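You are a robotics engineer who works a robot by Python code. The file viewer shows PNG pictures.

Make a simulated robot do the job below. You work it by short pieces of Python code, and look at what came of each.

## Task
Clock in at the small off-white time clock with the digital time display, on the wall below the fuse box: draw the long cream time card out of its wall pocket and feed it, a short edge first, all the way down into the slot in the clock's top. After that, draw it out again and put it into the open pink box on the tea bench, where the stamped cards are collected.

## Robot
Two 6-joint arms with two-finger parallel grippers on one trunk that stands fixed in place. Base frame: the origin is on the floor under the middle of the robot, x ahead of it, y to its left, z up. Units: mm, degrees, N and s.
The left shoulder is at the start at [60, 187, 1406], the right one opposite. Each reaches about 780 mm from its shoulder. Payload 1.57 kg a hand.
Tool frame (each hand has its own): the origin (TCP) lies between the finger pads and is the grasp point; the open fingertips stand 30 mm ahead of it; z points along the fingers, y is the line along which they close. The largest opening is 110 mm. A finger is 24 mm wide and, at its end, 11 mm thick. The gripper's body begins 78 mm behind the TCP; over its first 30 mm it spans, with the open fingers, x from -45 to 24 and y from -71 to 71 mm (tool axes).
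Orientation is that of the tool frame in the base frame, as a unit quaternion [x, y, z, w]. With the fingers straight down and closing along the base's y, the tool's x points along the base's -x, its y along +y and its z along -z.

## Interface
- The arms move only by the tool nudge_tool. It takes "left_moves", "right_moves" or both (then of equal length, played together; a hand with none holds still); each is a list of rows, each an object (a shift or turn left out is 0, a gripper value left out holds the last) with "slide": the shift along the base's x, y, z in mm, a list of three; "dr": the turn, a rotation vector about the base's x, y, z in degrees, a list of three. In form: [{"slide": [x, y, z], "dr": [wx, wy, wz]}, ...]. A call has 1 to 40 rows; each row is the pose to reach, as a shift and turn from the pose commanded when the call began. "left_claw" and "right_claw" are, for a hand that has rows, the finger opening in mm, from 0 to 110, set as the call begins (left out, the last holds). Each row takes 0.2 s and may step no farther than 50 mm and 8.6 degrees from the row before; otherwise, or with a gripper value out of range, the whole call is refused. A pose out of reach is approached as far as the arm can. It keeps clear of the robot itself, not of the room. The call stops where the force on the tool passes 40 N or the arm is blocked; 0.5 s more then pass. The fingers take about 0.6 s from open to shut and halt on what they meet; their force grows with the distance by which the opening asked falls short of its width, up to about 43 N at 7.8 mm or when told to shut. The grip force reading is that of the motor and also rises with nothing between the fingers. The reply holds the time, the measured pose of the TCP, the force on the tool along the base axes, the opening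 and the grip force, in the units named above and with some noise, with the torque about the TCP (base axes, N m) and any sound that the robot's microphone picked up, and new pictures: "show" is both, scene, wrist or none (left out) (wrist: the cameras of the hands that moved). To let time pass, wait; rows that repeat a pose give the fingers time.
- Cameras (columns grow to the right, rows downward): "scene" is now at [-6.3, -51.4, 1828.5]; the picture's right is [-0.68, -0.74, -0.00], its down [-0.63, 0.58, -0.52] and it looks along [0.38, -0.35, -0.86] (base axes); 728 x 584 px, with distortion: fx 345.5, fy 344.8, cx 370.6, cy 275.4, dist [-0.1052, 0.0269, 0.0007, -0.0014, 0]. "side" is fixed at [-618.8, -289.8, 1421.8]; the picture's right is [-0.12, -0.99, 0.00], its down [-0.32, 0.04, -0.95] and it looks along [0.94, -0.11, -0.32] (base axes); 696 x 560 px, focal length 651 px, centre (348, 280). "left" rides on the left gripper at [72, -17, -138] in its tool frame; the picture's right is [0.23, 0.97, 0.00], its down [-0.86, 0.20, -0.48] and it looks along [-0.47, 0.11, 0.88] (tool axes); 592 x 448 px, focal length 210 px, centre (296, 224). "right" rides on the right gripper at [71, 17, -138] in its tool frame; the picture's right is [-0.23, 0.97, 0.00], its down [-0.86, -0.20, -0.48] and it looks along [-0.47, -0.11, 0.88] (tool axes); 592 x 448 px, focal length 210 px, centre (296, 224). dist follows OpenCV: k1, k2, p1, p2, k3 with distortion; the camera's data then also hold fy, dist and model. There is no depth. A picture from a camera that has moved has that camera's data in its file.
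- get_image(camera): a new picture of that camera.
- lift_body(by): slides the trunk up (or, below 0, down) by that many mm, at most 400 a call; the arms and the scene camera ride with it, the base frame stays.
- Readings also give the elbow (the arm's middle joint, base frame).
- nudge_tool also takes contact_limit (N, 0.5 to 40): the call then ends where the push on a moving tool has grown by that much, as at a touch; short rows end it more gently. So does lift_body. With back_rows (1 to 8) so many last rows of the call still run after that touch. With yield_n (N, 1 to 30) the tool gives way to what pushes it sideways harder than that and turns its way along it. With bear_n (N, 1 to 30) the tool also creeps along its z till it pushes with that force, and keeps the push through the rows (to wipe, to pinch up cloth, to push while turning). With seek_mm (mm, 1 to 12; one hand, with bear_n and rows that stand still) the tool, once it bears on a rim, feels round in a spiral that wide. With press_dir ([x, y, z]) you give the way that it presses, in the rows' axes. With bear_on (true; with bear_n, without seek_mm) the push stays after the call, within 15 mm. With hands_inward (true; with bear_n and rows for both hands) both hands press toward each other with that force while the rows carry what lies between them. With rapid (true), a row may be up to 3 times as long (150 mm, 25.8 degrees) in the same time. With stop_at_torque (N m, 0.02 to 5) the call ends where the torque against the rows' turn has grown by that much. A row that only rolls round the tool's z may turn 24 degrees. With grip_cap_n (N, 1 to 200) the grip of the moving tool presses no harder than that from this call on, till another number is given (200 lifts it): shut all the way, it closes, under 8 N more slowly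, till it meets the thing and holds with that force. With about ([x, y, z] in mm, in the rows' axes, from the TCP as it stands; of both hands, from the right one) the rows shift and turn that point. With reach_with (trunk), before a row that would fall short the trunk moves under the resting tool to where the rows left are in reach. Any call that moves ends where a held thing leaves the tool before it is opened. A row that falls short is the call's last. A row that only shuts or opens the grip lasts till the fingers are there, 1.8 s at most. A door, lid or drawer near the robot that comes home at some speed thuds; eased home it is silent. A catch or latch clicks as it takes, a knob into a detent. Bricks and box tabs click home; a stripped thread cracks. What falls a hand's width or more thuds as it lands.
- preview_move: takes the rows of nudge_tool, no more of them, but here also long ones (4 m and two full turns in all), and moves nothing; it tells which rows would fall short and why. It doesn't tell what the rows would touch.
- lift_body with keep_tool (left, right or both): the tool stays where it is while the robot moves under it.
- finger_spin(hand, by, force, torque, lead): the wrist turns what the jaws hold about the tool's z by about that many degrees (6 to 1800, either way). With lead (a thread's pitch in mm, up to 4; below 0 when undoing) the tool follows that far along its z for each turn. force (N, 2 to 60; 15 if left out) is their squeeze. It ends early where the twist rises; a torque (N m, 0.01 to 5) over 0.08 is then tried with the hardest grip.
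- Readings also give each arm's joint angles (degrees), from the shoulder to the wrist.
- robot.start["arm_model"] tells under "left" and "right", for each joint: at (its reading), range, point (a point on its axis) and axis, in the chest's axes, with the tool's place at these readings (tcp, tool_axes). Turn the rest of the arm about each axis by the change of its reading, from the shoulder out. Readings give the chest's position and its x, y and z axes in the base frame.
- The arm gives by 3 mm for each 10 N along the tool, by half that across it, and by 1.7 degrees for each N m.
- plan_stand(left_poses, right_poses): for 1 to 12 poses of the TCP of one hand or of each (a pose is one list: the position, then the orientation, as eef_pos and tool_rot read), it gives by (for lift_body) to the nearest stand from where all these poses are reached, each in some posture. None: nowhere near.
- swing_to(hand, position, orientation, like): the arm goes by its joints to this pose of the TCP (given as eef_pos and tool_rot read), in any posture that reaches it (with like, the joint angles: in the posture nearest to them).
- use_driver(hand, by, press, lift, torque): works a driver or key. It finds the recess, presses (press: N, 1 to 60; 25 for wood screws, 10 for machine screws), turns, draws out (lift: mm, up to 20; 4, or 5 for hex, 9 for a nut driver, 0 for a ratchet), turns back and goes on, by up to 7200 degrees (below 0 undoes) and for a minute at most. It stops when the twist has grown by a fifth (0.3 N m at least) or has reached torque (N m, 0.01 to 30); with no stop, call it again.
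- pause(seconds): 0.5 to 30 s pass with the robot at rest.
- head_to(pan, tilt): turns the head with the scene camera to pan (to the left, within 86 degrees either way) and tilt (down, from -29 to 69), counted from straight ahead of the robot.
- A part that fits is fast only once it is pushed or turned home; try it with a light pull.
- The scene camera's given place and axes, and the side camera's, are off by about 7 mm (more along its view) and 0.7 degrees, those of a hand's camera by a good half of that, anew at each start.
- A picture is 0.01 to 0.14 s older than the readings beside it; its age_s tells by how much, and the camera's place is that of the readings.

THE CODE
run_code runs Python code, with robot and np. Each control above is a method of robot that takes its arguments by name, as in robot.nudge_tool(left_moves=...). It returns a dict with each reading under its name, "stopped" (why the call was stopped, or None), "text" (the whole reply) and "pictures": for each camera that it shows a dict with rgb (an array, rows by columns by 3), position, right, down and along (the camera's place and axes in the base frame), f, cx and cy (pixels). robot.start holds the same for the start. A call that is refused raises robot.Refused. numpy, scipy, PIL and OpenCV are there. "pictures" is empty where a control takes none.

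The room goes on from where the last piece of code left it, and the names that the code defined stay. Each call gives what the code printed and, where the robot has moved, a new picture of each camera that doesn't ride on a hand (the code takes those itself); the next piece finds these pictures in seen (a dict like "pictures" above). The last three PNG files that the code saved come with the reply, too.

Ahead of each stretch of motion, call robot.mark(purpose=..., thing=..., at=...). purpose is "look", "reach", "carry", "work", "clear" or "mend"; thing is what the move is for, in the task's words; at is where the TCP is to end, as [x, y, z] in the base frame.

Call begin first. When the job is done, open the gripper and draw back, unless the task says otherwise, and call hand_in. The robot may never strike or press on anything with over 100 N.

Request:
begin()

```text
The code runs in /workdir/runs/start0.
time_s: 0.0
left_eef_pos: [344.6, -13.4, 1327.6]
left_tool_rot: [-0.001, 1.0, 0.001, 0.001]
left_contact_force: [0.2, -0.9, 0.9]
left_wrist_torque: [-0.02, -0.02, 0.04]
left_grip_width: 109.8
left_grasp_force: 0.1
left_joint angles: [-35.1, 16.5, 0.0, 104.1, 0.0, 59.4, 35.1]
left_elbow: [151.4, 118.7, 1670.2]
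right_eef_pos: [171.5, -522.0, 1320.0]
right_tool_rot: [0.0, 1.0, -0.001, 0.0]
right_contact_force: [0.0, -0.6, 0.1]
right_wrist_torque: [-0.01, 0.01, 0.0]
right_grip_width: 109.9
right_grasp_force: 0.1
right_joint angles: [71.6, 17.9, 0.0, 103.9, 0.0, 58.2, -71.5]
right_elbow: [97.1, -302.0, 1668.2]
trunk travel left (down, up): [-934.0, 56.0]
chest position: [0.1, -1.8, 1405.6]
chest axes: [[1.0, 0.0, -0.0002], [0.0, 1.0, 0.0014], [0.0002, -0.0014, 1.0]]
head pan, tilt: [-42.5, 58.8]
at 0 s; pictures: scene, side
```

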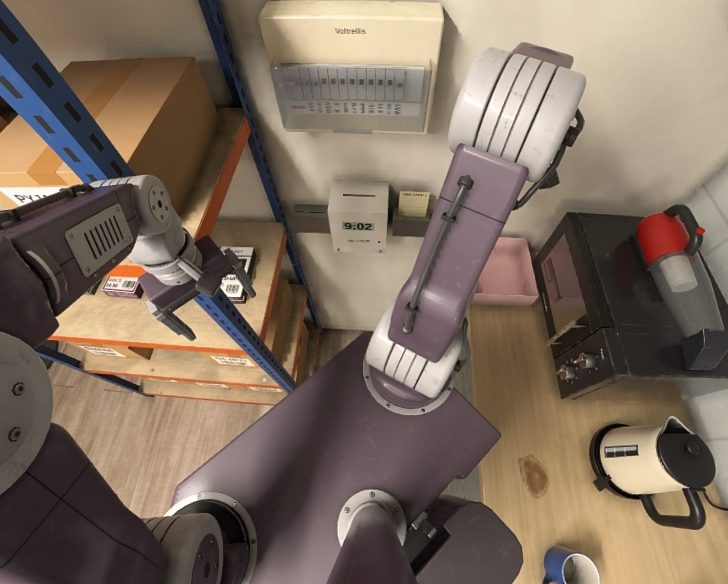

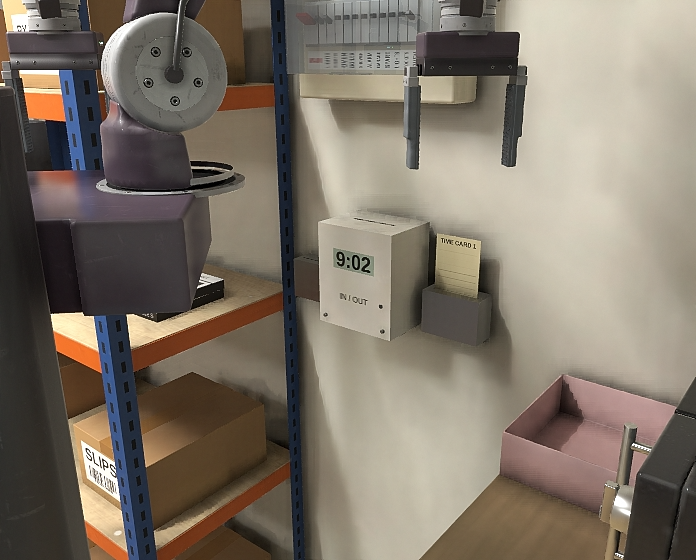

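```python
from PIL import Image
import cv2, json
S=robot.start
print(S.keys())
print(S['arm_model'])
P={}
for c in ['scene','side','left','right']:
    r=robot.get_image(camera=c)
    p=r['pictures'][c]
    P[c]=p
    print(c,{k:v for k,v in p.items() if k!='rgb'})
def crop(p,box,s,name):
    im=Image.fromarray(np.asarray(p['rgb']).astype(np.uint8)).crop(box)
    im=im.resize((int(im.width*s),int(im.height*s)),Image.BICUBIC); im.save(name)
crop(P['scene'],(280,150,460,280),6,'a.png')
crop(P['side'],(290,190,510,360),5,'b.png')
crop(P['right'],(0,0,592,448),2,'c.png')
```

```text
dict_keys(['stopped', 'text', 'time_s', 'left_eef_pos', 'left_tool_rot', 'left_contact_force', 'left_wrist_torque', 'left_grip_width', 'left_grasp_force', 'left_joint angles', 'left_elbow', 'right_eef_pos', 'right_tool_rot', 'right_contact_force', 'right_wrist_torque', 'right_grip_width', 'right_grasp_force', 'right_joint angles', 'right_elbow', 'trunk travel left (down, up)', 'chest position', 'chest axes', 'head pan, tilt', 'pictures', 'arm_model'])
{'left': {'at': [-35.09, 16.48, 0.0, 104.14, 0.02, 59.37, 35.08], 'range': [[-129.0, 129.0], [-18.0, 155.0], [0.0, 0.0], [2.0, 147.0], [-164.0, 164.0], [-55.0, 115.0], [-172.0, 172.0]], 'point': [[59.7, 189.3, -99.9], [59.7, 189.4, 0.1], [79.5, 175.5, 82.3], [152.1, 124.8, 264.7], [222.6, 75.2, 252.5], [343.0, -9.5, 165.7], [343.0, -9.6, 95.7]], 'axis': [[-0.0002, 0.0014, 1.0], [0.5749, 0.8182, -0.001], [0.0, 0.0, 0.0], [0.5749, 0.8182, -0.001], [-0.7043, 0.4955, 0.5084], [0.5747, 0.8184, -0.0014], [-0.0003, 0.0019, 1.0]], 'slides': [False, False, False, False, False, False, False], 'tcp': [343.1, -9.9, -77.3], 'tool_axes': [[-1.0, 0.0, -0.0003], [0.0, 1.0, -0.0019], [0.0003, -0.0019, -1.0]]}, 'right': {'at': [71.58, 17.91, 0.0, 103.89, -0.04, 58.16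, -71.55], 'range': [[-129.0, 129.0], [-18.0, 155.0], [0.0, 0.0], [2.0, 147.0], [-164.0, 164.0], [-55.0, 115.0], [-172.0, 172.0]], 'point': [[59.7, -185.5, -99.4], [59.6, -185.3, 0.6], [68.0, -210.2, 82.2], [97.4, -298.5, 262.4], [124.6, -380.0, 248.5], [170.5, -517.9, 158.6], [170.5, -518.1, 88.6]], 'axis': [[0.0002, -0.0014, -1.0], [0.9487, 0.316, -0.0002], [0.0, 0.0, 0.0], [0.9487, 0.316, -0.0002], [0.2687, -0.807, -0.5258], [0.9486, 0.3164, -0.0008], [-0.0001, -0.0021, -1.0]], 'slides': [False, False, False, False, False, False, False], 'tcp': [170.4, -518.4, -84.4], 'tool_axes': [[-1.0, 0.0002, 0.0001], [0.0002, 1.0, -0.0021], [-0.0001, -0.0021, -1.0]]}}
scene {'position': array([  -6.3,  -51.4, 1828.5]), 'right': array([-0.675 , -0.7378, -0.0009]), 'down': array([-0.6315,  0.5784, -0.5164]), 'along': array([ 0.3815, -0.348 , -0.8564]), 'f': 345.5, 'cx': 370.6, 'cy': 275.4, 'fy': 344.8, 'dist': array([-0.1052,  0.0269,  0.0007, -0.0014,  0.    ]), 'model': 'radial', 'age_s': 0.03}
side {'position': array([-618.8, -289.8, 1421.8]), 'right': array([-0.1188, -0.9929,  0.    ]), 'down': array([-0.321 ,  0.0384, -0.9463]), 'along': array([ 0.9396, -0.1124, -0.3233]), 'f': 650.6, 'cx': 348.0, 'cy': 280.0, 'age_s': 0.03}
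left {'position': array([ 272.1,  -30.8, 1466.4]), 'right': array([-0.2268,  0.9739,  0.0013]), 'down': array([0.8552, 0.1984, 0.4788]), 'along': array([ 0.4661,  0.1097, -0.8779]), 'f': 209.7, 'cx': 296.0, 'cy': 224.0, 'age_s': 0.023}
right {'position': array([ 100.9, -506. , 1457.8]), 'right': array([2.282e-01, 9.736e-01, 3.000e-04]), 'down': array([ 0.8558, -0.2008,  0.4768]), 'along': array([ 0.4643, -0.1085, -0.879 ]), 'f': 209.7, 'cx': 296.0, 'cy': 224.0, 'age_s': 0.039}
at 0 s; pictures: a.png, b.png, c.png
```

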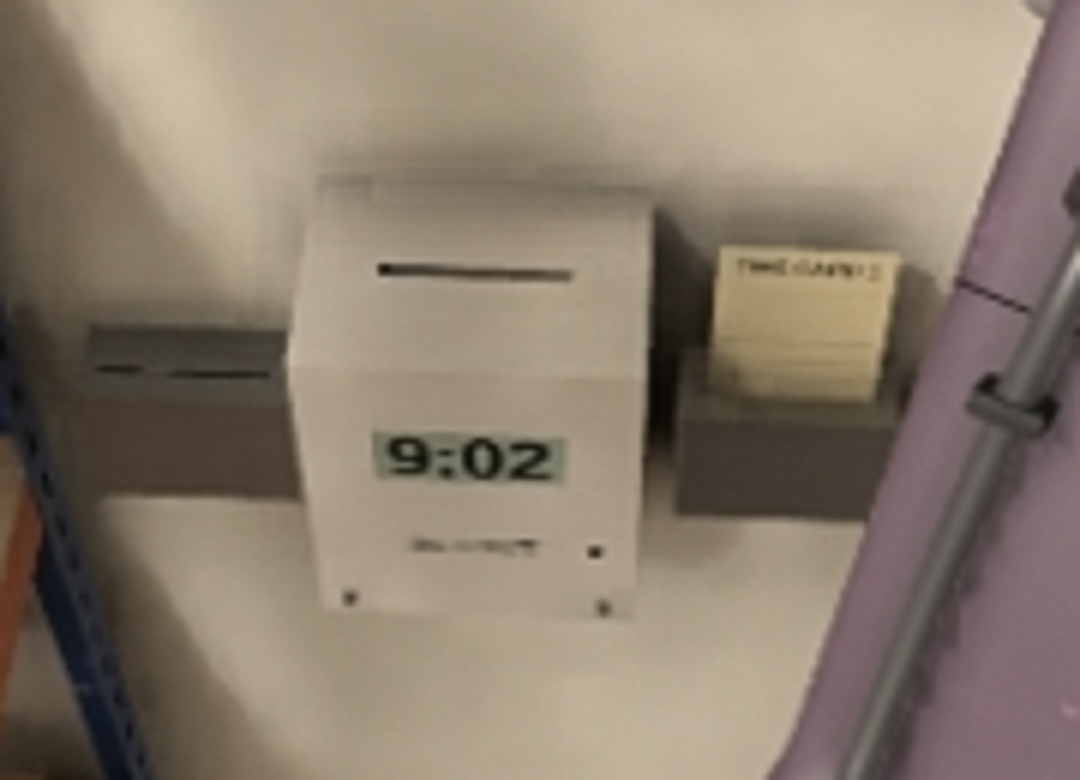

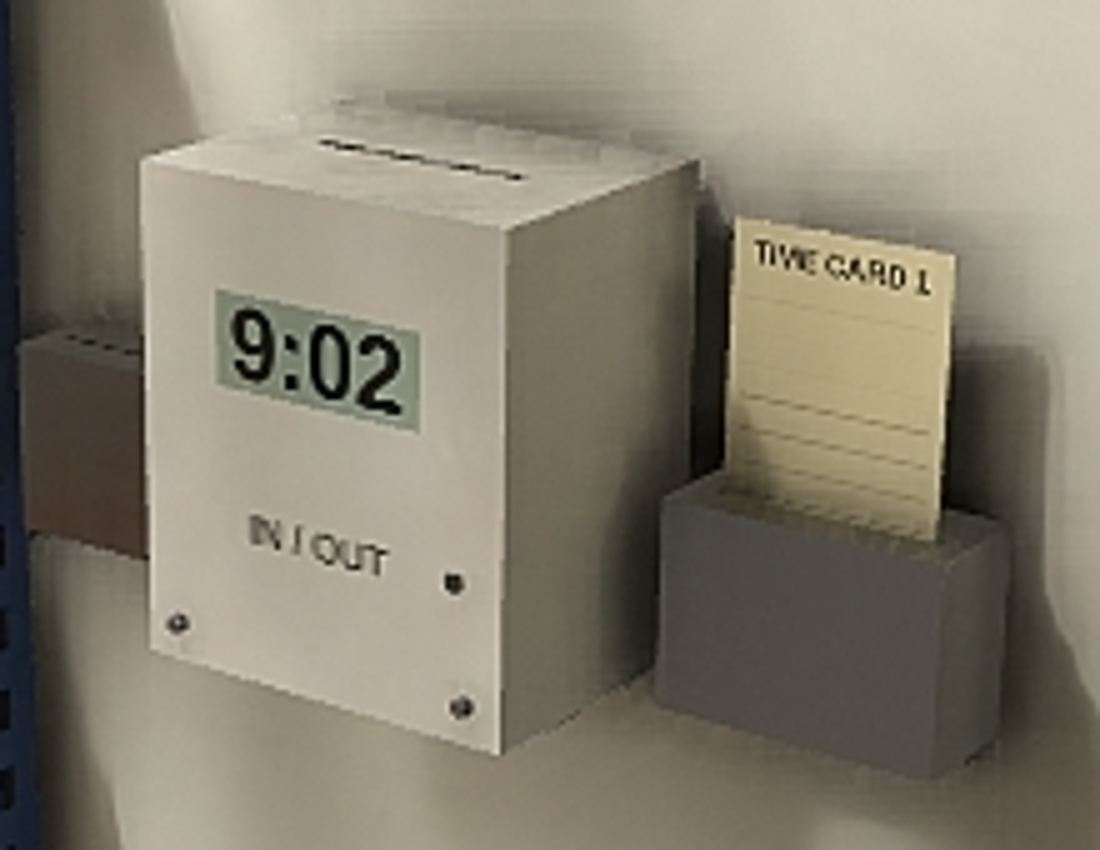

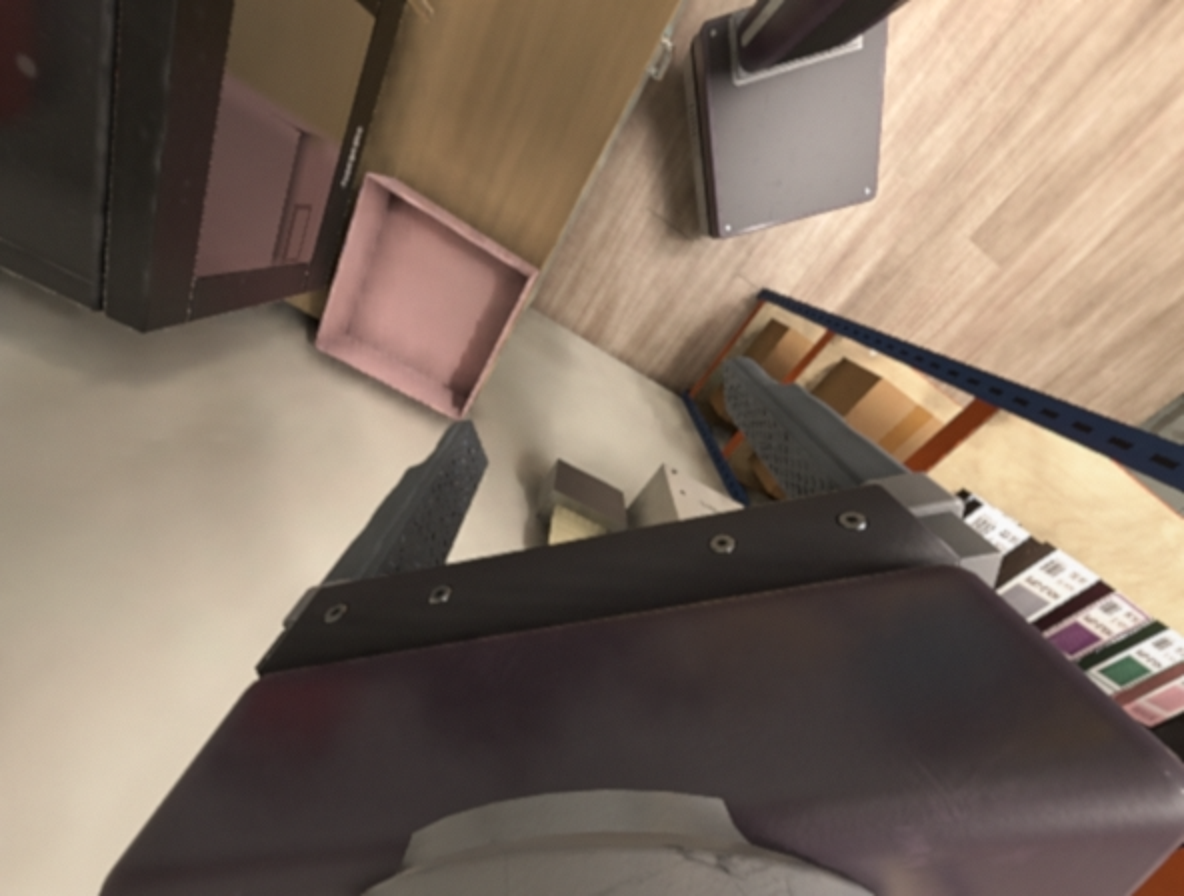

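```python
from scipy.spatial.transform import Rotation as R
np.set_printoptions(precision=2,suppress=True)
def ray(p,u,v):
    if 'dist' in p:
        K=np.array([[p['f'],0,p['cx']],[0,p.get('fy',p['f']),p['cy']],[0,0,1]])
        x,y=cv2.undistortPoints(np.array([[[u,v]]],float),K,np.array(p['dist'],float))[0,0]
    else:
        x=(u-p['cx'])/p['f'];y=(v-p['cy'])/p['f']
    d=x*np.array(p['right'])+y*np.array(p['down'])+np.array(p['along'])
    return np.array(p['position'],float),d/np.linalg.norm(d)
def proj(p,X):
    d=np.array(X,float)-p['position']
    x,y,z=d@p['right'],d@p['down'],d@p['along']
    x/=z;y/=z
    if 'dist' in p:
        k1,k2,p1,p2,k3=p['dist'];r2=x*x+y*y
        f=1+k1*r2+k2*r2*r2+k3*r2**3
        x,y=x*f+2*p1*x*y+p2*(r2+2*x*x),y*f+p1*(r2+2*y*y)+2*p2*x*y
    return np.array([p['cx']+p['f']*x,p['cy']+p.get('fy',p['f'])*y])
def tri(*rs):
    A=np.zeros((3,3));b=np.zeros(3)
    for o,d in rs:
        M=np.eye(3)-np.outer(d,d);A+=M;b+=M@o
    X=np.linalg.solve(A,b)
    return X,[round(float(np.linalg.norm(np.cross(X-o,d))),1) for o,d in rs]
def hit(r,n,c):
    o,d=r;n=np.array(n,float);return o+d*(c-n@o)/(n@d)
sc=lambda u,v:ray(P['scene'],280+u/6,150+v/6)
sd=lambda u,v:ray(P['side'],290+u/5,190+v/5)
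pts={'cardTL':((720,246),(736,217)),'cardTR':((899,252),(955,255)),'cardBR':((876,402),(936,541)),
'slotL':((378,269),(320,142)),'slotR':((573,275),(526,178)),
'clkFTL':((291,366),(141,160)),'clkFTR':((648,377),(506,231)),'clkBTR':((655,190),(699,160)),'clkFBR':((633,620),(500,755)),'clkFBL':((323,610),(150,649)),
'scrL':((350,597),(178,623)),'scrR':((603,608),(461,707)),'led':((595,551),(454,582)),
'dispTL':((372,431),(217,289)),'dispBR':((566,486),(419,433)),'pocFTL':((678,418),(663,498)),'pocFBL':((677,513),(658,703))}
T={}
for k,(a,b) in pts.items():
    X,e=tri(sc(*a),sd(*b));T[k]=X;print(k,X,e)
crop(P['left'],(0,0,592,448),2,'c.png')
crop(P['scene'],(240,0,600,330),3,'a.png')
crop(P['side'],(260,0,696,560),2,'b.png')
```

```text
cardTL [ 448.94 -575.38 1134.88] [2.5, 2.5]
cardTR [ 390.86 -634.73 1135.03] [2.1, 2.1]
cardBR [ 385.61 -632.94 1035.48] [1.8, 1.8]
slotL [ 535.39 -442.1  1145.28] [3.7, 3.7]
slotR [ 474.27 -506.08 1144.51] [2.5, 2.5]
clkFTL [ 515.97 -375.81 1145.5 ] [4.6, 4.6]
clkFTR [ 407.66 -487.64 1144.2 ] [3.6, 3.6]
clkBTR [ 487.79 -570.95 1145.65] [2.2, 2.2]
clkFBR [ 410.15 -490.3   953.51] [3.7, 3.7]
clkFBL [ 522.05 -376.62  953.57] [4.2, 4.2]
scrL [ 510.02 -386.3   968.5 ] [4.1, 4.1]
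scrR [ 418.7  -477.2   968.51] [3.2, 3.2]
led [ 423.56 -474.86 1013.88] [3.3, 3.3]
dispTL [ 493.83 -399.94 1102.55] [3.7, 3.7]
dispBR [ 432.54 -463.3  1066.1 ] [3.3, 3.3]
pocFTL [ 445.83 -552.68 1033.32] [2.4, 2.4]
pocFBL [ 443.18 -554.15  955.91] [3.5, 3.5]
at 0 s; pictures: c.png, a.png, b.png
```

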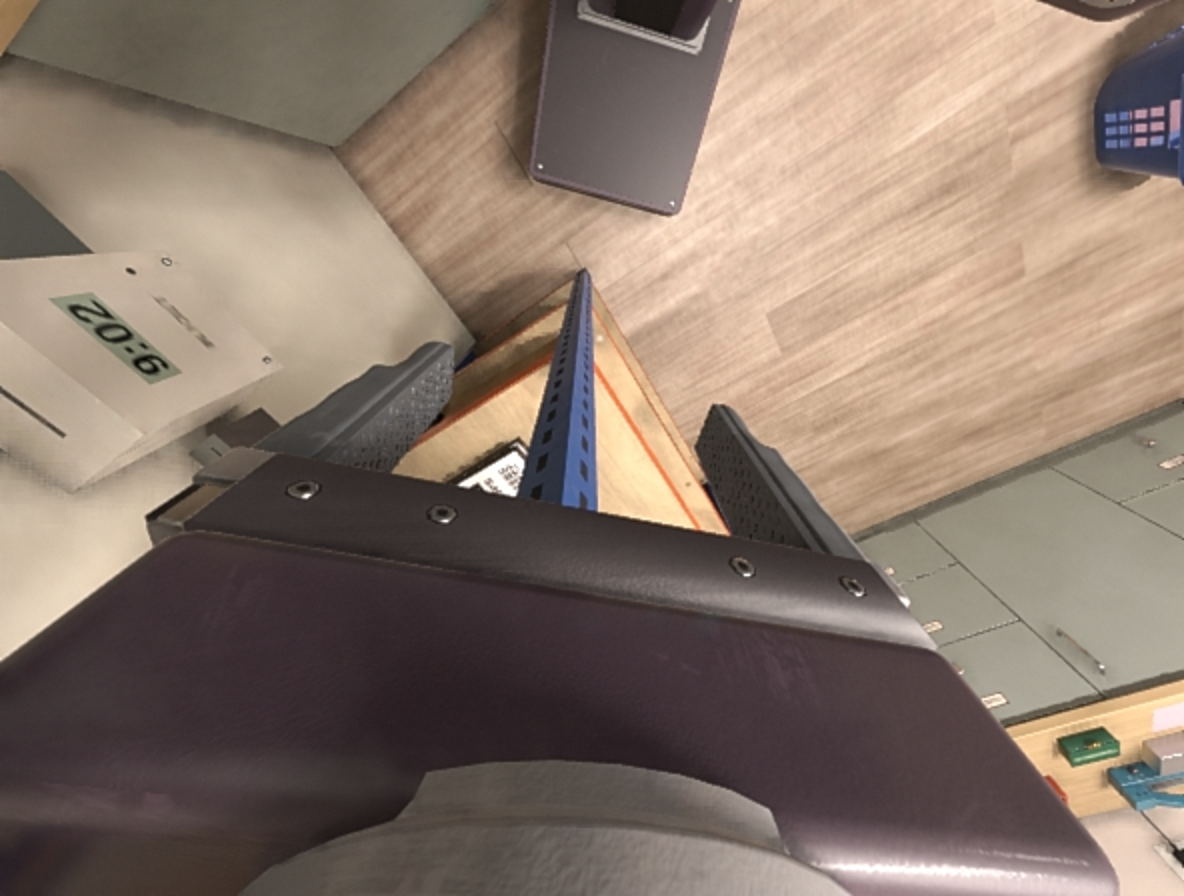

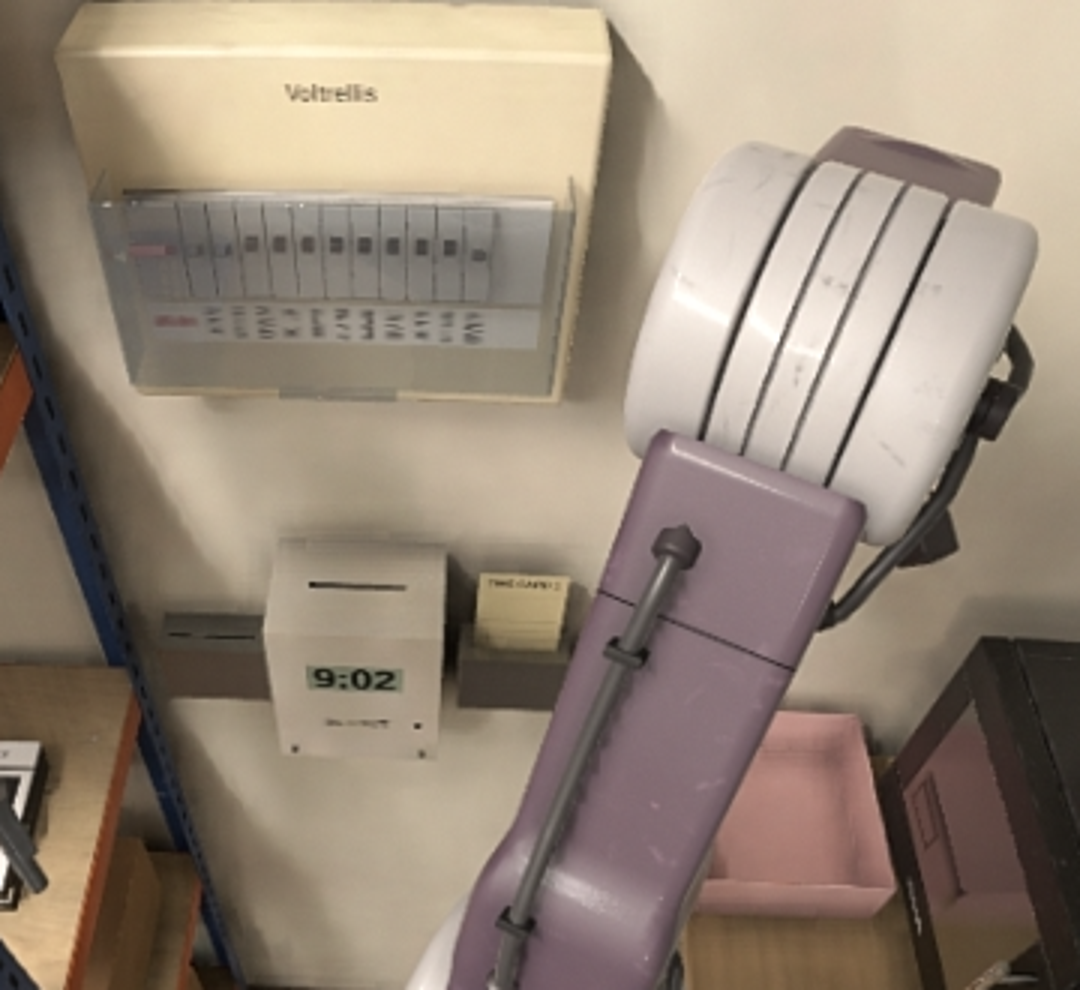

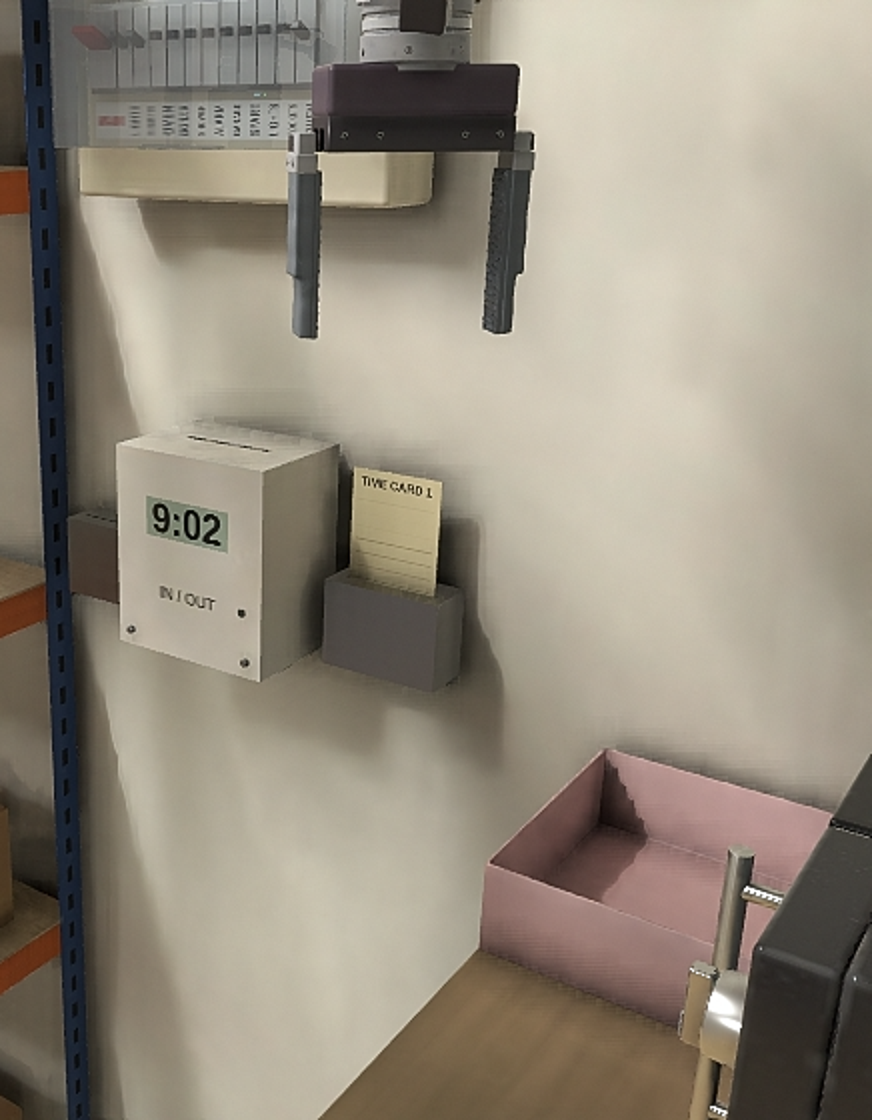

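```python
crop(P['scene'],(250,40,460,150),5,'a.png')
crop(P['side'],(270,0,500,120),5,'b.png')
crop(P['scene'],(450,190,620,340),6,'c.png')
d=(T['clkFTR']-T['clkFTL'])+(T['clkFBR']-T['clkFBL'])+(T['scrR']-T['scrL'])+(T['slotR']-T['slotL'])+(T['cardTR']-T['cardTL'])
print(d,np.degrees(np.arctan2(d[1],d[0])))
t=np.array([d[0],d[1],0]);t/=np.linalg.norm(t);n=np.array([-t[1],t[0],0]);Z=np.array([0,0,1.])
W=np.array([t,n,Z]);print(W)
for k in T:print(k,W@T[k])
```

```text
[-430.72 -439.73   -1.99] -134.40701676349454
[[-0.7  -0.71  0.  ]
 [ 0.71 -0.7   0.  ]
 [ 0.    0.    1.  ]]
cardTL [  96.9   723.35 1134.88]
cardTR [ 179.93  723.38 1135.03]
cardBR [ 182.34  718.38 1035.48]
slotL [ -58.81  691.84 1145.28]
slotR [  29.67  692.94 1144.51]
clkFTL [ -92.58  631.58 1145.5 ]
clkFTR [  63.1   632.46 1144.2 ]
clkBTR [  66.55  748.   1145.65]
clkFBR [ 63.26 636.1  953.51]
clkFBL [-96.25 636.49 953.57]
scrL [-80.92 634.66 968.5 ]
scrR [ 47.92 633.03 968.51]
led [  42.85  634.87 1013.88]
dispTL [ -59.85  632.65 1102.55]
dispBR [  28.31  633.2  1066.1 ]
pocFTL [  82.86  705.23 1033.32]
pocFBL [ 85.76 704.37 955.91]
at 0 s; pictures: a.png, b.png, c.png
```

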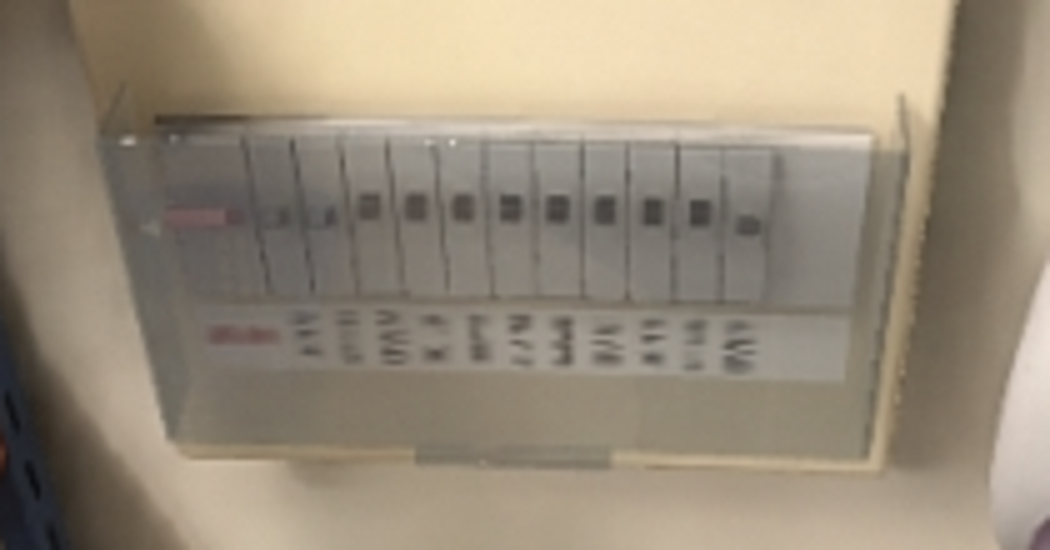

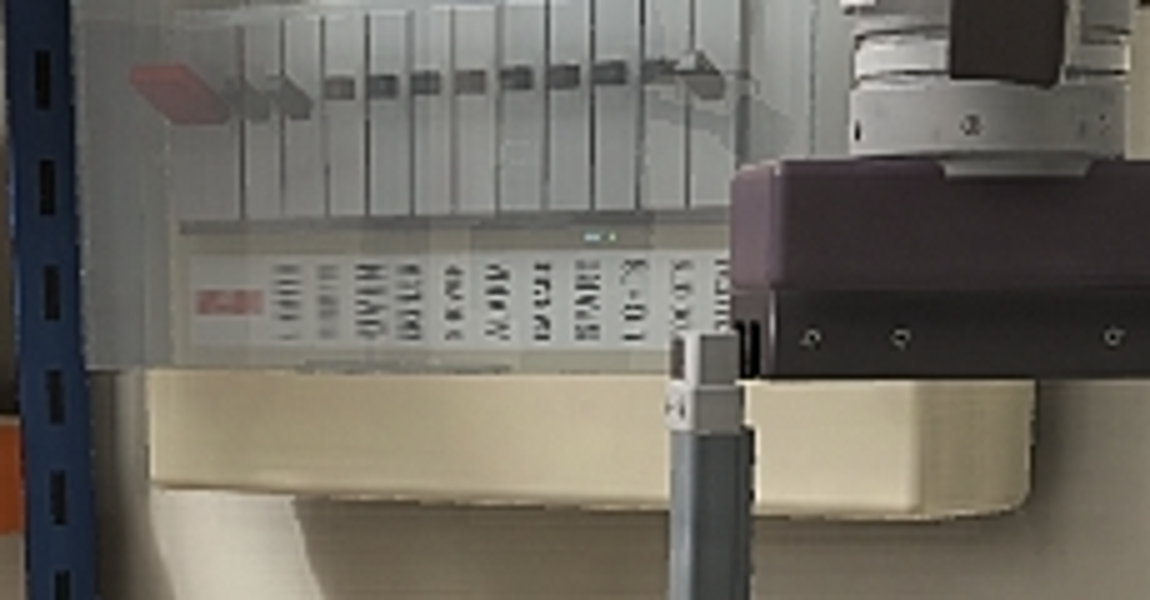

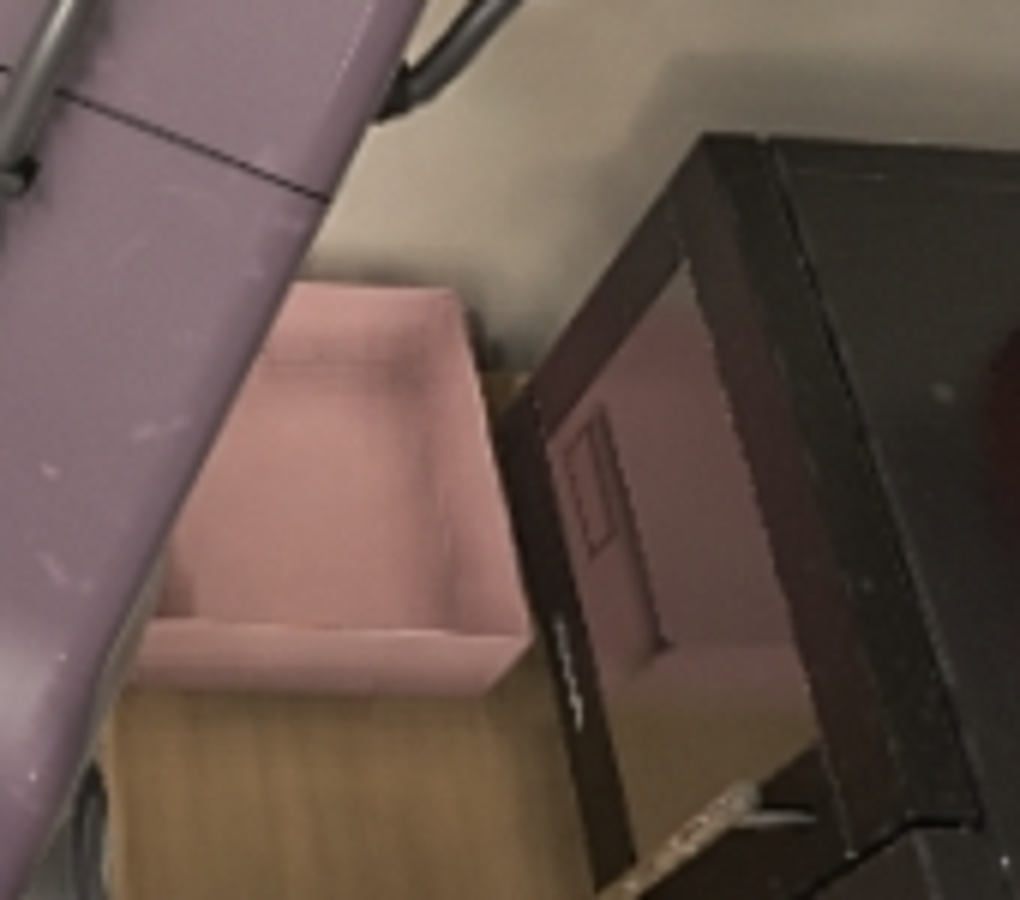

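```python
def show(k,*rs):
    X,e=tri(*rs);T[k]=X;print(k,X,'wall',W@X,e)
s1=lambda u,v:ray(P['scene'],250+u/5,40+v/5)
d1=lambda u,v:ray(P['side'],270+u/5,v/5)
s2=lambda u,v:ray(P['scene'],450+u/6,190+v/6)
d2=lambda u,v:ray(P['side'],260+u/2,v/2)
rr=lambda u,v:ray(P['right'],u/2,v/2)
ll=lambda u,v:ray(P['left'],u/2,v/2)
show('fuseBR',s1(882,472),d1(915,516))
show('fuseBL',s1(183,459),d1(152,487))
show('covBL',s1(168,441),d1(85,370))
show('covtabL',s1(415,460),d1(297,368))
show('covtabR',s1(611,466),d1(508,370))
show('boxNR',s2(531,637),rr(367,173))
show('boxFR',s2(456,291),rr(316,345))
show('boxNL',d2(488,863),rr(538,270))
show('boxFL',d2(607,749),rr(461,419))
show('boxFLb',d2(601,823),rr(452,388))
show('boxFRb',s2(405,368),rr(349,336))
show('mwTF',s2(703,133),rr(145,331))
show('scrL2',sc(350,597),sd(178,623),ll(267,360))
show('scrR2',sc(603,608),sd(461,707),ll(167,261),rr(674,471))
show('led2',sc(595,551),sd(454,582),ll(131,271),rr(682,491))
show('slotL2',sc(378,269),sd(320,142),ll(65,435))
show('pocFBL2',sc(677,513),sd(658,703),rr(623,491))
show('pocFBR2',sd(933,778),rr(559,459))
print('post foot',hit(ll(584,270),Z,0),hit(ray(P['scene'],297,390),Z,0))
show('shelfcorner',ray(P['scene'],283,224),ray(P['side'],283,291))
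print('shoulder',W@np.array([60,-187,1406]),'tcp',W@np.array(S['right_eef_pos']),'left',W@np.array(S['left_eef_pos']))
```

```text
fuseBR [ 386.15 -573.23 1356.79] wall [ 139.3   676.98 1356.79] [1.4, 1.4]
fuseBL [ 599.55 -352.4  1356.17] wall [-167.79  674.9  1356.17] [3.9, 3.9]
covBL [ 560.86 -328.29 1397.3 ] wall [-157.93  630.39 1397.3 ] [3.8, 3.8]
covtabL [ 480.33 -393.08 1398.99] wall [ -55.3   618.2  1398.99] [2.6, 2.6]
covtabR [ 427.   -451.79 1397.96] wall [  23.96  621.19 1397.96] [0.1, 0.1]
boxNR [   3.   -722.09  948.58] wall [513.75 507.43 948.58] [4.7, 4.7]
boxFR [ 144.47 -834.56  992.72] wall [495.11 687.19 992.72] [5.3, 5.3]
boxNL [ 132.79 -586.82  934.13] wall [326.3  505.49 934.13] [9.2, 9.2]
boxFL [ 292.78 -746.03  928.78] wall [328.08 731.19 928.78] [8.5, 8.5]
boxFLb [ 264.18 -748.13  878.97] wall [349.59 712.23 878.97] [5.0, 5.0]
boxFRb [ 150.24 -845.13  909.42] wall [498.62 698.71 909.42] [7.3, 7.3]
mwTF [  91.99 -882.54 1116.62] wall [ 566.1   683.28 1116.62] [6.8, 6.8]
scrL2 [ 509.97 -385.17  966.91] wall [-81.69 633.84 966.91] [5.8, 2.6, 3.6]
scrR2 [ 415.56 -471.6   971.76] wall [ 46.11 626.87 971.76] [6.8, 3.7, 2.8, 6.1]
led2 [ 420.09 -469.34 1016.43] wall [  41.33  628.53 1016.43] [7.1, 3.2, 2.8, 5.8]
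slotL2 [ 536.91 -441.73 1142.74] wall [ -60.14  692.66 1142.74] [5.3, 2.6, 3.5]
pocFBL2 [ 439.05 -547.6   961.15] wall [ 83.97 696.84 961.15] [6.6, 5.2, 7.7]
pocFBR2 [ 371.83 -623.81  953.19] wall [185.45 702.14 953.19] [7.2, 7.2]
post foot [417.86 -21.42   0.  ] [551.44 -39.8    0.  ]
shelfcorner [ 724.44 -318.52  945.36] wall [-279.38  740.41  945.36] [12.0, 12.0]
shoulder [  91.61  173.72 1406.  ] tcp [ 252.9   487.79 1320.  ] left [-231.56  255.55 1327.6 ]
at 0 s; pictures: none, as the robot has not moved
```

```python
from scipy.optimize import least_squares
AM=S['arm_model']['right']
at=np.array(AM['at']);PT=np.array(AM['point']);AX=np.array(AM['axis']);RG=np.array(AM['range'])
R0=np.array(AM['tool_axes']).T
def fk(q,chest):
    Rm=np.eye(3);p=np.zeros(3);js=[]
    for i in range(7):
        js.append(Rm@PT[i]+p+chest)
        if i==2: continue
        Ri=R.from_rotvec(AX[i]*np.radians(q[i]-at[i])).as_matrix()
        p=p+Rm@(PT[i]-Ri@PT[i]);Rm=Rm@Ri
    return Rm@np.array(AM['tcp'])+p+chest,Rm@R0,js
idx=[0,1,3,4,5,6]
def ik(pos,Rt,cz,q0):
    chest=np.array([0.1,-1.8,cz])
    def f(x):
        q=np.zeros(7);q[idx]=x
        p,Rm,_=fk(q,chest)
        return np.r_[p-pos,300*R.from_matrix(Rm@Rt.T).as_rotvec(),1e-3*(x-q0[idx])]
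    s=least_squares(f,q0[idx]);q=np.zeros(7);q[idx]=s.x
    return q,np.linalg.norm(s.fun[:6])
def Rtool(th):
    a=np.radians(th);z=np.cos(a)*n-np.sin(a)*Z;x=-np.cos(a)*Z-np.sin(a)*n
    return np.array([x,np.cross(z,x),z]).T
B=lambda a,b,c:W.T@np.array([a,b,c],float)
for th in [0,10,15]:
  for cz in [1300,1250,1200,1150]:
    print('th',th,'cz',cz)
    q=np.array([50,30,0,110,-10,-30,10.])
    for nm,c in [('pre',(139,660,1120)),('grasp',(139,708,1120)),('up',(139,708,1220)),('mid',(92,690,1320)),('over',(-14,677,1320)),('in',(-14,677,1190))]:
        q,e=ik(B(*c),Rtool(th),cz,q);print('  ',nm,q.round(0),round(e,1))
```

```text
th 0 cz 1300
   pre [  55.   69.    0.  126.  -11. -104.   -3.] 0.0
   grasp [ 54.  69.   0. 115.  -9. -94.  -1.] 0.0
   up [ 54.  48.   0. 126.  -9. -84.   1.] 0.0
   mid [ 44.  26.   0. 134.  -0. -69.   0.] 0.0
   over [ 22.  27.   0. 132.  24. -70.  -8.] 0.0
   in [ 22.  54.   0. 127.  22. -91.   0.] 0.0
th 0 cz 1250
   pre [  55.   58.    0.  132.  -11. -100.   -2.] 0.0
   grasp [ 54.  59.   0. 121.  -9. -90.   0.] 0.0
   up [ 54.  38.   0. 128.  -9. -76.   2.] 0.0
   mid [ 44.  16.   0. 132.  -0. -58.   0.] 0.0
   over [ 22.  17.   0. 130.  26. -60. -14.] 0.0
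   in [ 22.  43.   0. 130.  22. -84.  -2.] 0.0
th 0 cz 1200
   pre [ 55.  47.   0. 137. -11. -94.  -1.] 0.0
   grasp [ 54.  48.   0. 126.  -9. -84.   1.] 0.0
   up [ 54.  28.   0. 128. -10. -67.   4.] 0.0
   mid [ 44.   9.   0. 128.  -0. -46.   0.] 0.0
   over [ 22.  10.   0. 126.  30. -50. -20.] 0.0
   in [ 22.  33.   0. 132.  23. -76.  -6.] 0.0
th 0 cz 1150
   pre [ 55.  35.   0. 140. -11. -84.   1.] 0.0
   grasp [ 54.  38.   0. 128.  -9. -76.   2.] 0.0
   up [ 54.  19.   0. 126. -11. -56.   6.] 0.0
   mid [ 44.   3.   0. 122.  -0. -34.   0.] 0.0
   over [ 22.   4.   0. 120.  36. -40. -29.] 0.0
   in [ 22.  23.   0. 131.  24. -66. -10.] 0.0
th 10 cz 1300
   pre [ 55.  60.   0. 131. -11. -90.  -2.] 0.0
   grasp [ 53.  60.   0. 120.  -9. -80.   0.] 0.0
   up [ 53.  40.   0. 127. -10. -67.   2.] 0.0
   mid [ 44.  18.   0. 131.  -0. -49.   0.] 0.0
   over [ 23.  19.   0. 130.  28. -51. -14.] 0.0
   in [ 23.  45.   0. 129.  22. -75.  -2.] 0.0
th 10 cz 1250
   pre [ 55.  48.   0. 136. -11. -84.  -1.] 0.0
   grasp [ 53.  50.   0. 124.  -9. -74.   1.] 0.0
   up [ 53.  30.   0. 127. -11. -58.   4.] 0.0
   mid [ 44.  10.   0. 128.  -0. -38.   0.] 0.0
   over [ 23.  11.   0. 126.  33. -42. -22.] 0.0
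   in [ 23.  35.   0. 131.  24. -67.  -6.] 0.0
th 10 cz 1200
   pre [ 55.  37.   0. 139. -11. -75.   1.] 0.0
   grasp [ 53.  40.   0. 127. -10. -67.   2.] 0.0
   up [ 54.  21.   0. 126. -12. -48.   7.] 0.0
   mid [ 44.   4.   0. 122.  -0. -26.   0.] 0.0
   over [ 23.   6.   0. 120.  43. -32. -34.] 0.0
   in [ 23.  25.   0. 131.  26. -57. -11.] 0.0
th 10 cz 1150
   pre [ 55.  25.   0. 139. -12. -65.   3.] 0.0
   grasp [ 53.  30.   0. 127. -11. -58.   4.] 0.0
   up [ 54.  14.   0. 122. -15. -37.  11.] 0.0
   mid [ 44.   0.   0. 114.  -0. -15.   0.] 0.0
   over [ 23.   2.   0. 113.  59. -25. -53.] 0.0
   in [ 23.  16.   0. 128.  30. -47. -17.] 0.0
th 15 cz 1300
   pre [ 55.  55.   0. 132. -10. -82.  -1.] 0.0
   grasp [ 53.  56.   0. 121.  -9. -72.   1.] 0.0
   up [ 53.  36.   0. 126. -10. -58.   3.] 0.0
   mid [ 44.  15.   0. 129.  -0. -39.   0.] 0.0
   over [ 23.  16.   0. 127.  32. -42. -19.] 0.0
   in [ 23.  41.   0. 129.  23. -66.  -4.] 0.0
th 15 cz 1250
   pre [ 55.  44.   0. 136. -11. -75.   0.] 0.0
   grasp [ 53.  46.   0. 124. -10. -66.   2.] 0.0
   up [ 53.  27.   0. 126. -12. -48.   6.] 0.0
   mid [ 44.   8.   0. 124.  -0. -28.   0.] 0.0
   over [ 23.  10.   0. 123.  41. -33. -30.] 0.0
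   in [ 23.  31.   0. 130.  25. -57.  -8.] 0.0
th 15 cz 1200
   pre [ 55.  32.   0. 138. -11. -65.   2.] 0.0
   grasp [ 53.  36.   0. 126. -10. -58.   3.] 0.0
   up [ 53.  19.   0. 124. -14. -38.   9.] 0.0
   mid [ 44.   3.   0. 118.  -0. -16.   0.] 0.0
   over [ 23.   5.   0. 116.  56. -25. -48.] 0.0
   in [ 23.  21.   0. 129.  28. -48. -14.] 0.0
th 15 cz 1150
   pre [ 55.  21.   0. 138. -13. -54.   5.] 0.0
   grasp [ 53.  27.   0. 126. -12. -48.   6.] 0.0
   up [ 53.  12.   0. 119. -19. -27.  15.] 0.0
   mid [ 44.   0.   0. 110.  -1.  -5.   1.] 0.0
   over [ 23.   2.   0. 108.  81. -21. -75.] 0.0
   in [ 23.  13.   0. 126.  35. -38. -23.] 0.0
at 0 s; pictures: none, as the robot has not moved
```

```python
from scipy.spatial.transform import Slerp
last=dict(S)
LOG=[]
def pose(r=None):
    r=r or last
    return np.array(r['right_eef_pos'],float),R.from_quat(r['right_tool_rot']).as_matrix()
def rows_from(poses):
    p0,R_0=pose()
    return [{'slide':(p-p0).round(2).tolist(),'dr':np.degrees(R.from_matrix(Rm@R_0.T).as_rotvec()).round(3).tolist()} for p,Rm in poses]
def ease(N):
    s=np.arange(1,N+1)/N
    return 0.5*s+0.5*(0.5-0.5*np.cos(np.pi*s))
def line(p1,R1,N):
    p0,R_0=pose();sl=Slerp([0,1],R.from_matrix([R_0,R1]))
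    return [(p0+(p1-p0)*s,sl(min(s,1)).as_matrix()) for s in ease(N)]
def rep(r):
    global last
    last=r;p,Rm=pose(r)
    print('t',r['time_s'],'stopped',r['stopped'],'| wall pos',W@p,'| F',W@np.array(r['right_contact_force']),'T',r['right_wrist_torque'],'| grip',r['right_grip_width'],r['right_grasp_force'],'| q',r['right_joint angles'],'| chest',r['chest position'])
    print('  axes(wall)',(W@Rm).T.round(3).tolist())
def snap(name,cams=('scene','side','right','left'),k=6):
    out={};ps=[];qs=[]
    for c in cams:
        acc=0;meta=[]
        for i in range(k):
            r=robot.get_image(camera=c);p=r['pictures'][c];acc=acc+np.asarray(p['rgb'],float);meta.append(p)
            if 'right_eef_pos' in r: ps.append(r['right_eef_pos']);qs.append(r['right_tool_rot'])
        p=dict(p);p['rgb']=acc/k
        for kk in ['position','right','down','along']: p[kk]=np.mean([m[kk] for m in meta],0)
        out[c]=p
    out['pose']=(np.mean(ps,0),R.from_quat(qs).mean().as_matrix()) if ps else pose()
    V[name]=out;return out
V={}
v=snap('0');print(v['pose']); print(robot.get_image(camera='side')['text'])
for uv in [(500,435),(465,478),(522,550)]:print('chest',W@hit(ray(P['scene'],*uv),Z,1300))
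tg=line(B(145,565,1385),Rtool(45),11)
print(robot.preview_move(right_moves=rows_from(tg))['text'])
```

```text
(array([ 171.5, -522. , 1320. ]), array([[-1.,  0.,  0.],
       [ 0.,  1., -0.],
       [-0., -0., -1.]]))
taken
chest [ 225.09   88.06 1300.  ]
chest [ 169.54   31.86 1300.  ]
chest [ 236.89  -51.93 1300.  ]
every row is in reach
at 0 s; pictures: scene, side
```

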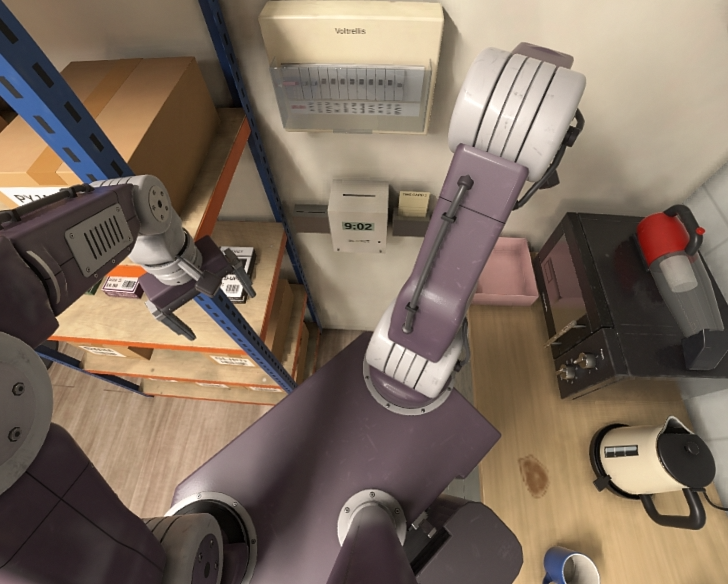

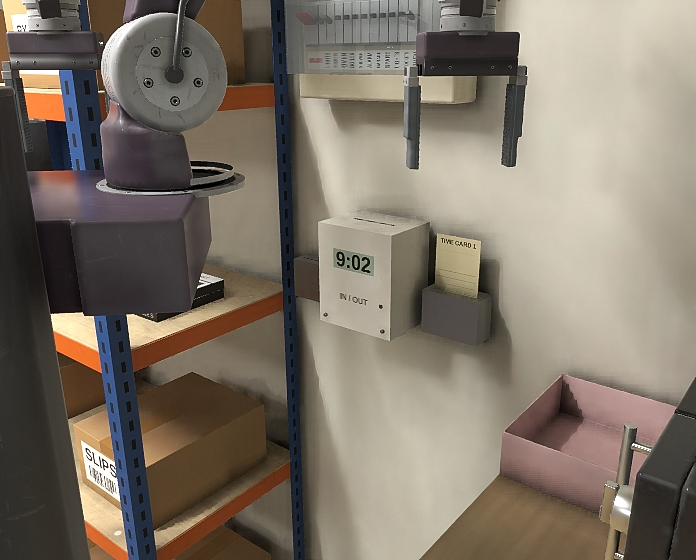

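```python
robot.mark(purpose='reach',thing='time card',at=B(139,708,1121).round(0).tolist())
r=robot.nudge_tool(right_moves=rows_from(tg),right_claw=100);rep(r)
v=snap('A')
crop(v['right'],(0,0,592,448),2,'a.png')
if not r['stopped']:
    r=robot.lift_body(by=-125);rep(r)
    v=snap('B')
    crop(v['right'],(0,0,592,448),2,'b.png');crop(v['left'],(0,0,592,448),2,'c.png')
    print(r['text'])
```

```text
t 3.3 stopped None | wall pos [ 144.29  563.52 1385.8 ] | F [ 0.07 -0.21 -0.2 ] T [-0.02, 0.01, 0.01] | grip 100.0 0.0 | q [57.9, -4.9, 0.0, 134.8, 59.0, 11.1, -68.1] | chest [0.6, -1.8, 1405.6]
  axes(wall) [[-0.001, -0.707, -0.707], [-1.0, -0.001, 0.003], [-0.003, 0.707, -0.707]]
t 5.4 stopped None | wall pos [ 144.65  563.72 1261.3 ] | F [ 0.71  0.28 -0.1 ] T [0.0, -0.01, 0.02] | grip 100.0 0.0 | q [58.0, -4.9, 0.0, 134.6, 58.8, 11.4, -68.0] | chest [0.9, -1.1, 1281.0]
  axes(wall) [[-0.002, -0.707, -0.708], [-1.0, 0.001, 0.002], [-0.001, 0.708, -0.707]]
time_s: 5.4
left_eef_pos: [343.9, -14.1, 1203.5]
left_tool_rot: [-0.001, 1.0, 0.001, 0.001]
left_contact_force: [-1.1, 0.1, 0.3]
left_wrist_torque: [-0.02, -0.01, -0.01]
left_grip_width: 109.8
left_grasp_force: 0.0
left_joint angles: [-35.2, 16.5, 0.0, 104.0, 0.0, 59.5, 35.3]
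left_elbow: [152.4, 123.3, 1547.2]
right_eef_pos: [301.5, -497.8, 1261.3]
right_tool_rot: [0.35, 0.855, -0.144, 0.355]
right_contact_force: [-0.3, -0.7, -0.1]
right_wrist_torque: [0.0, -0.01, 0.02]
right_grip_width: 100.0
right_grasp_force: 0.0
right_joint angles: [58.0, -4.9, 0.0, 134.6, 58.8, 11.4, -68.0]
right_elbow: [65.2, -194.8, 1571.2]
trunk travel left (down, up): [-809.0, 181.0]
chest position: [0.9, -1.1, 1281.0]
chest axes: [[1.0, 0.0, -0.0001], [0.0, 1.0, 0.0009], [0.0001, -0.0009, 1.0]]
head pan, tilt: [-42.5, 58.8]
at 5 s; pictures: scene, side, a.png, b.png, c.png
```

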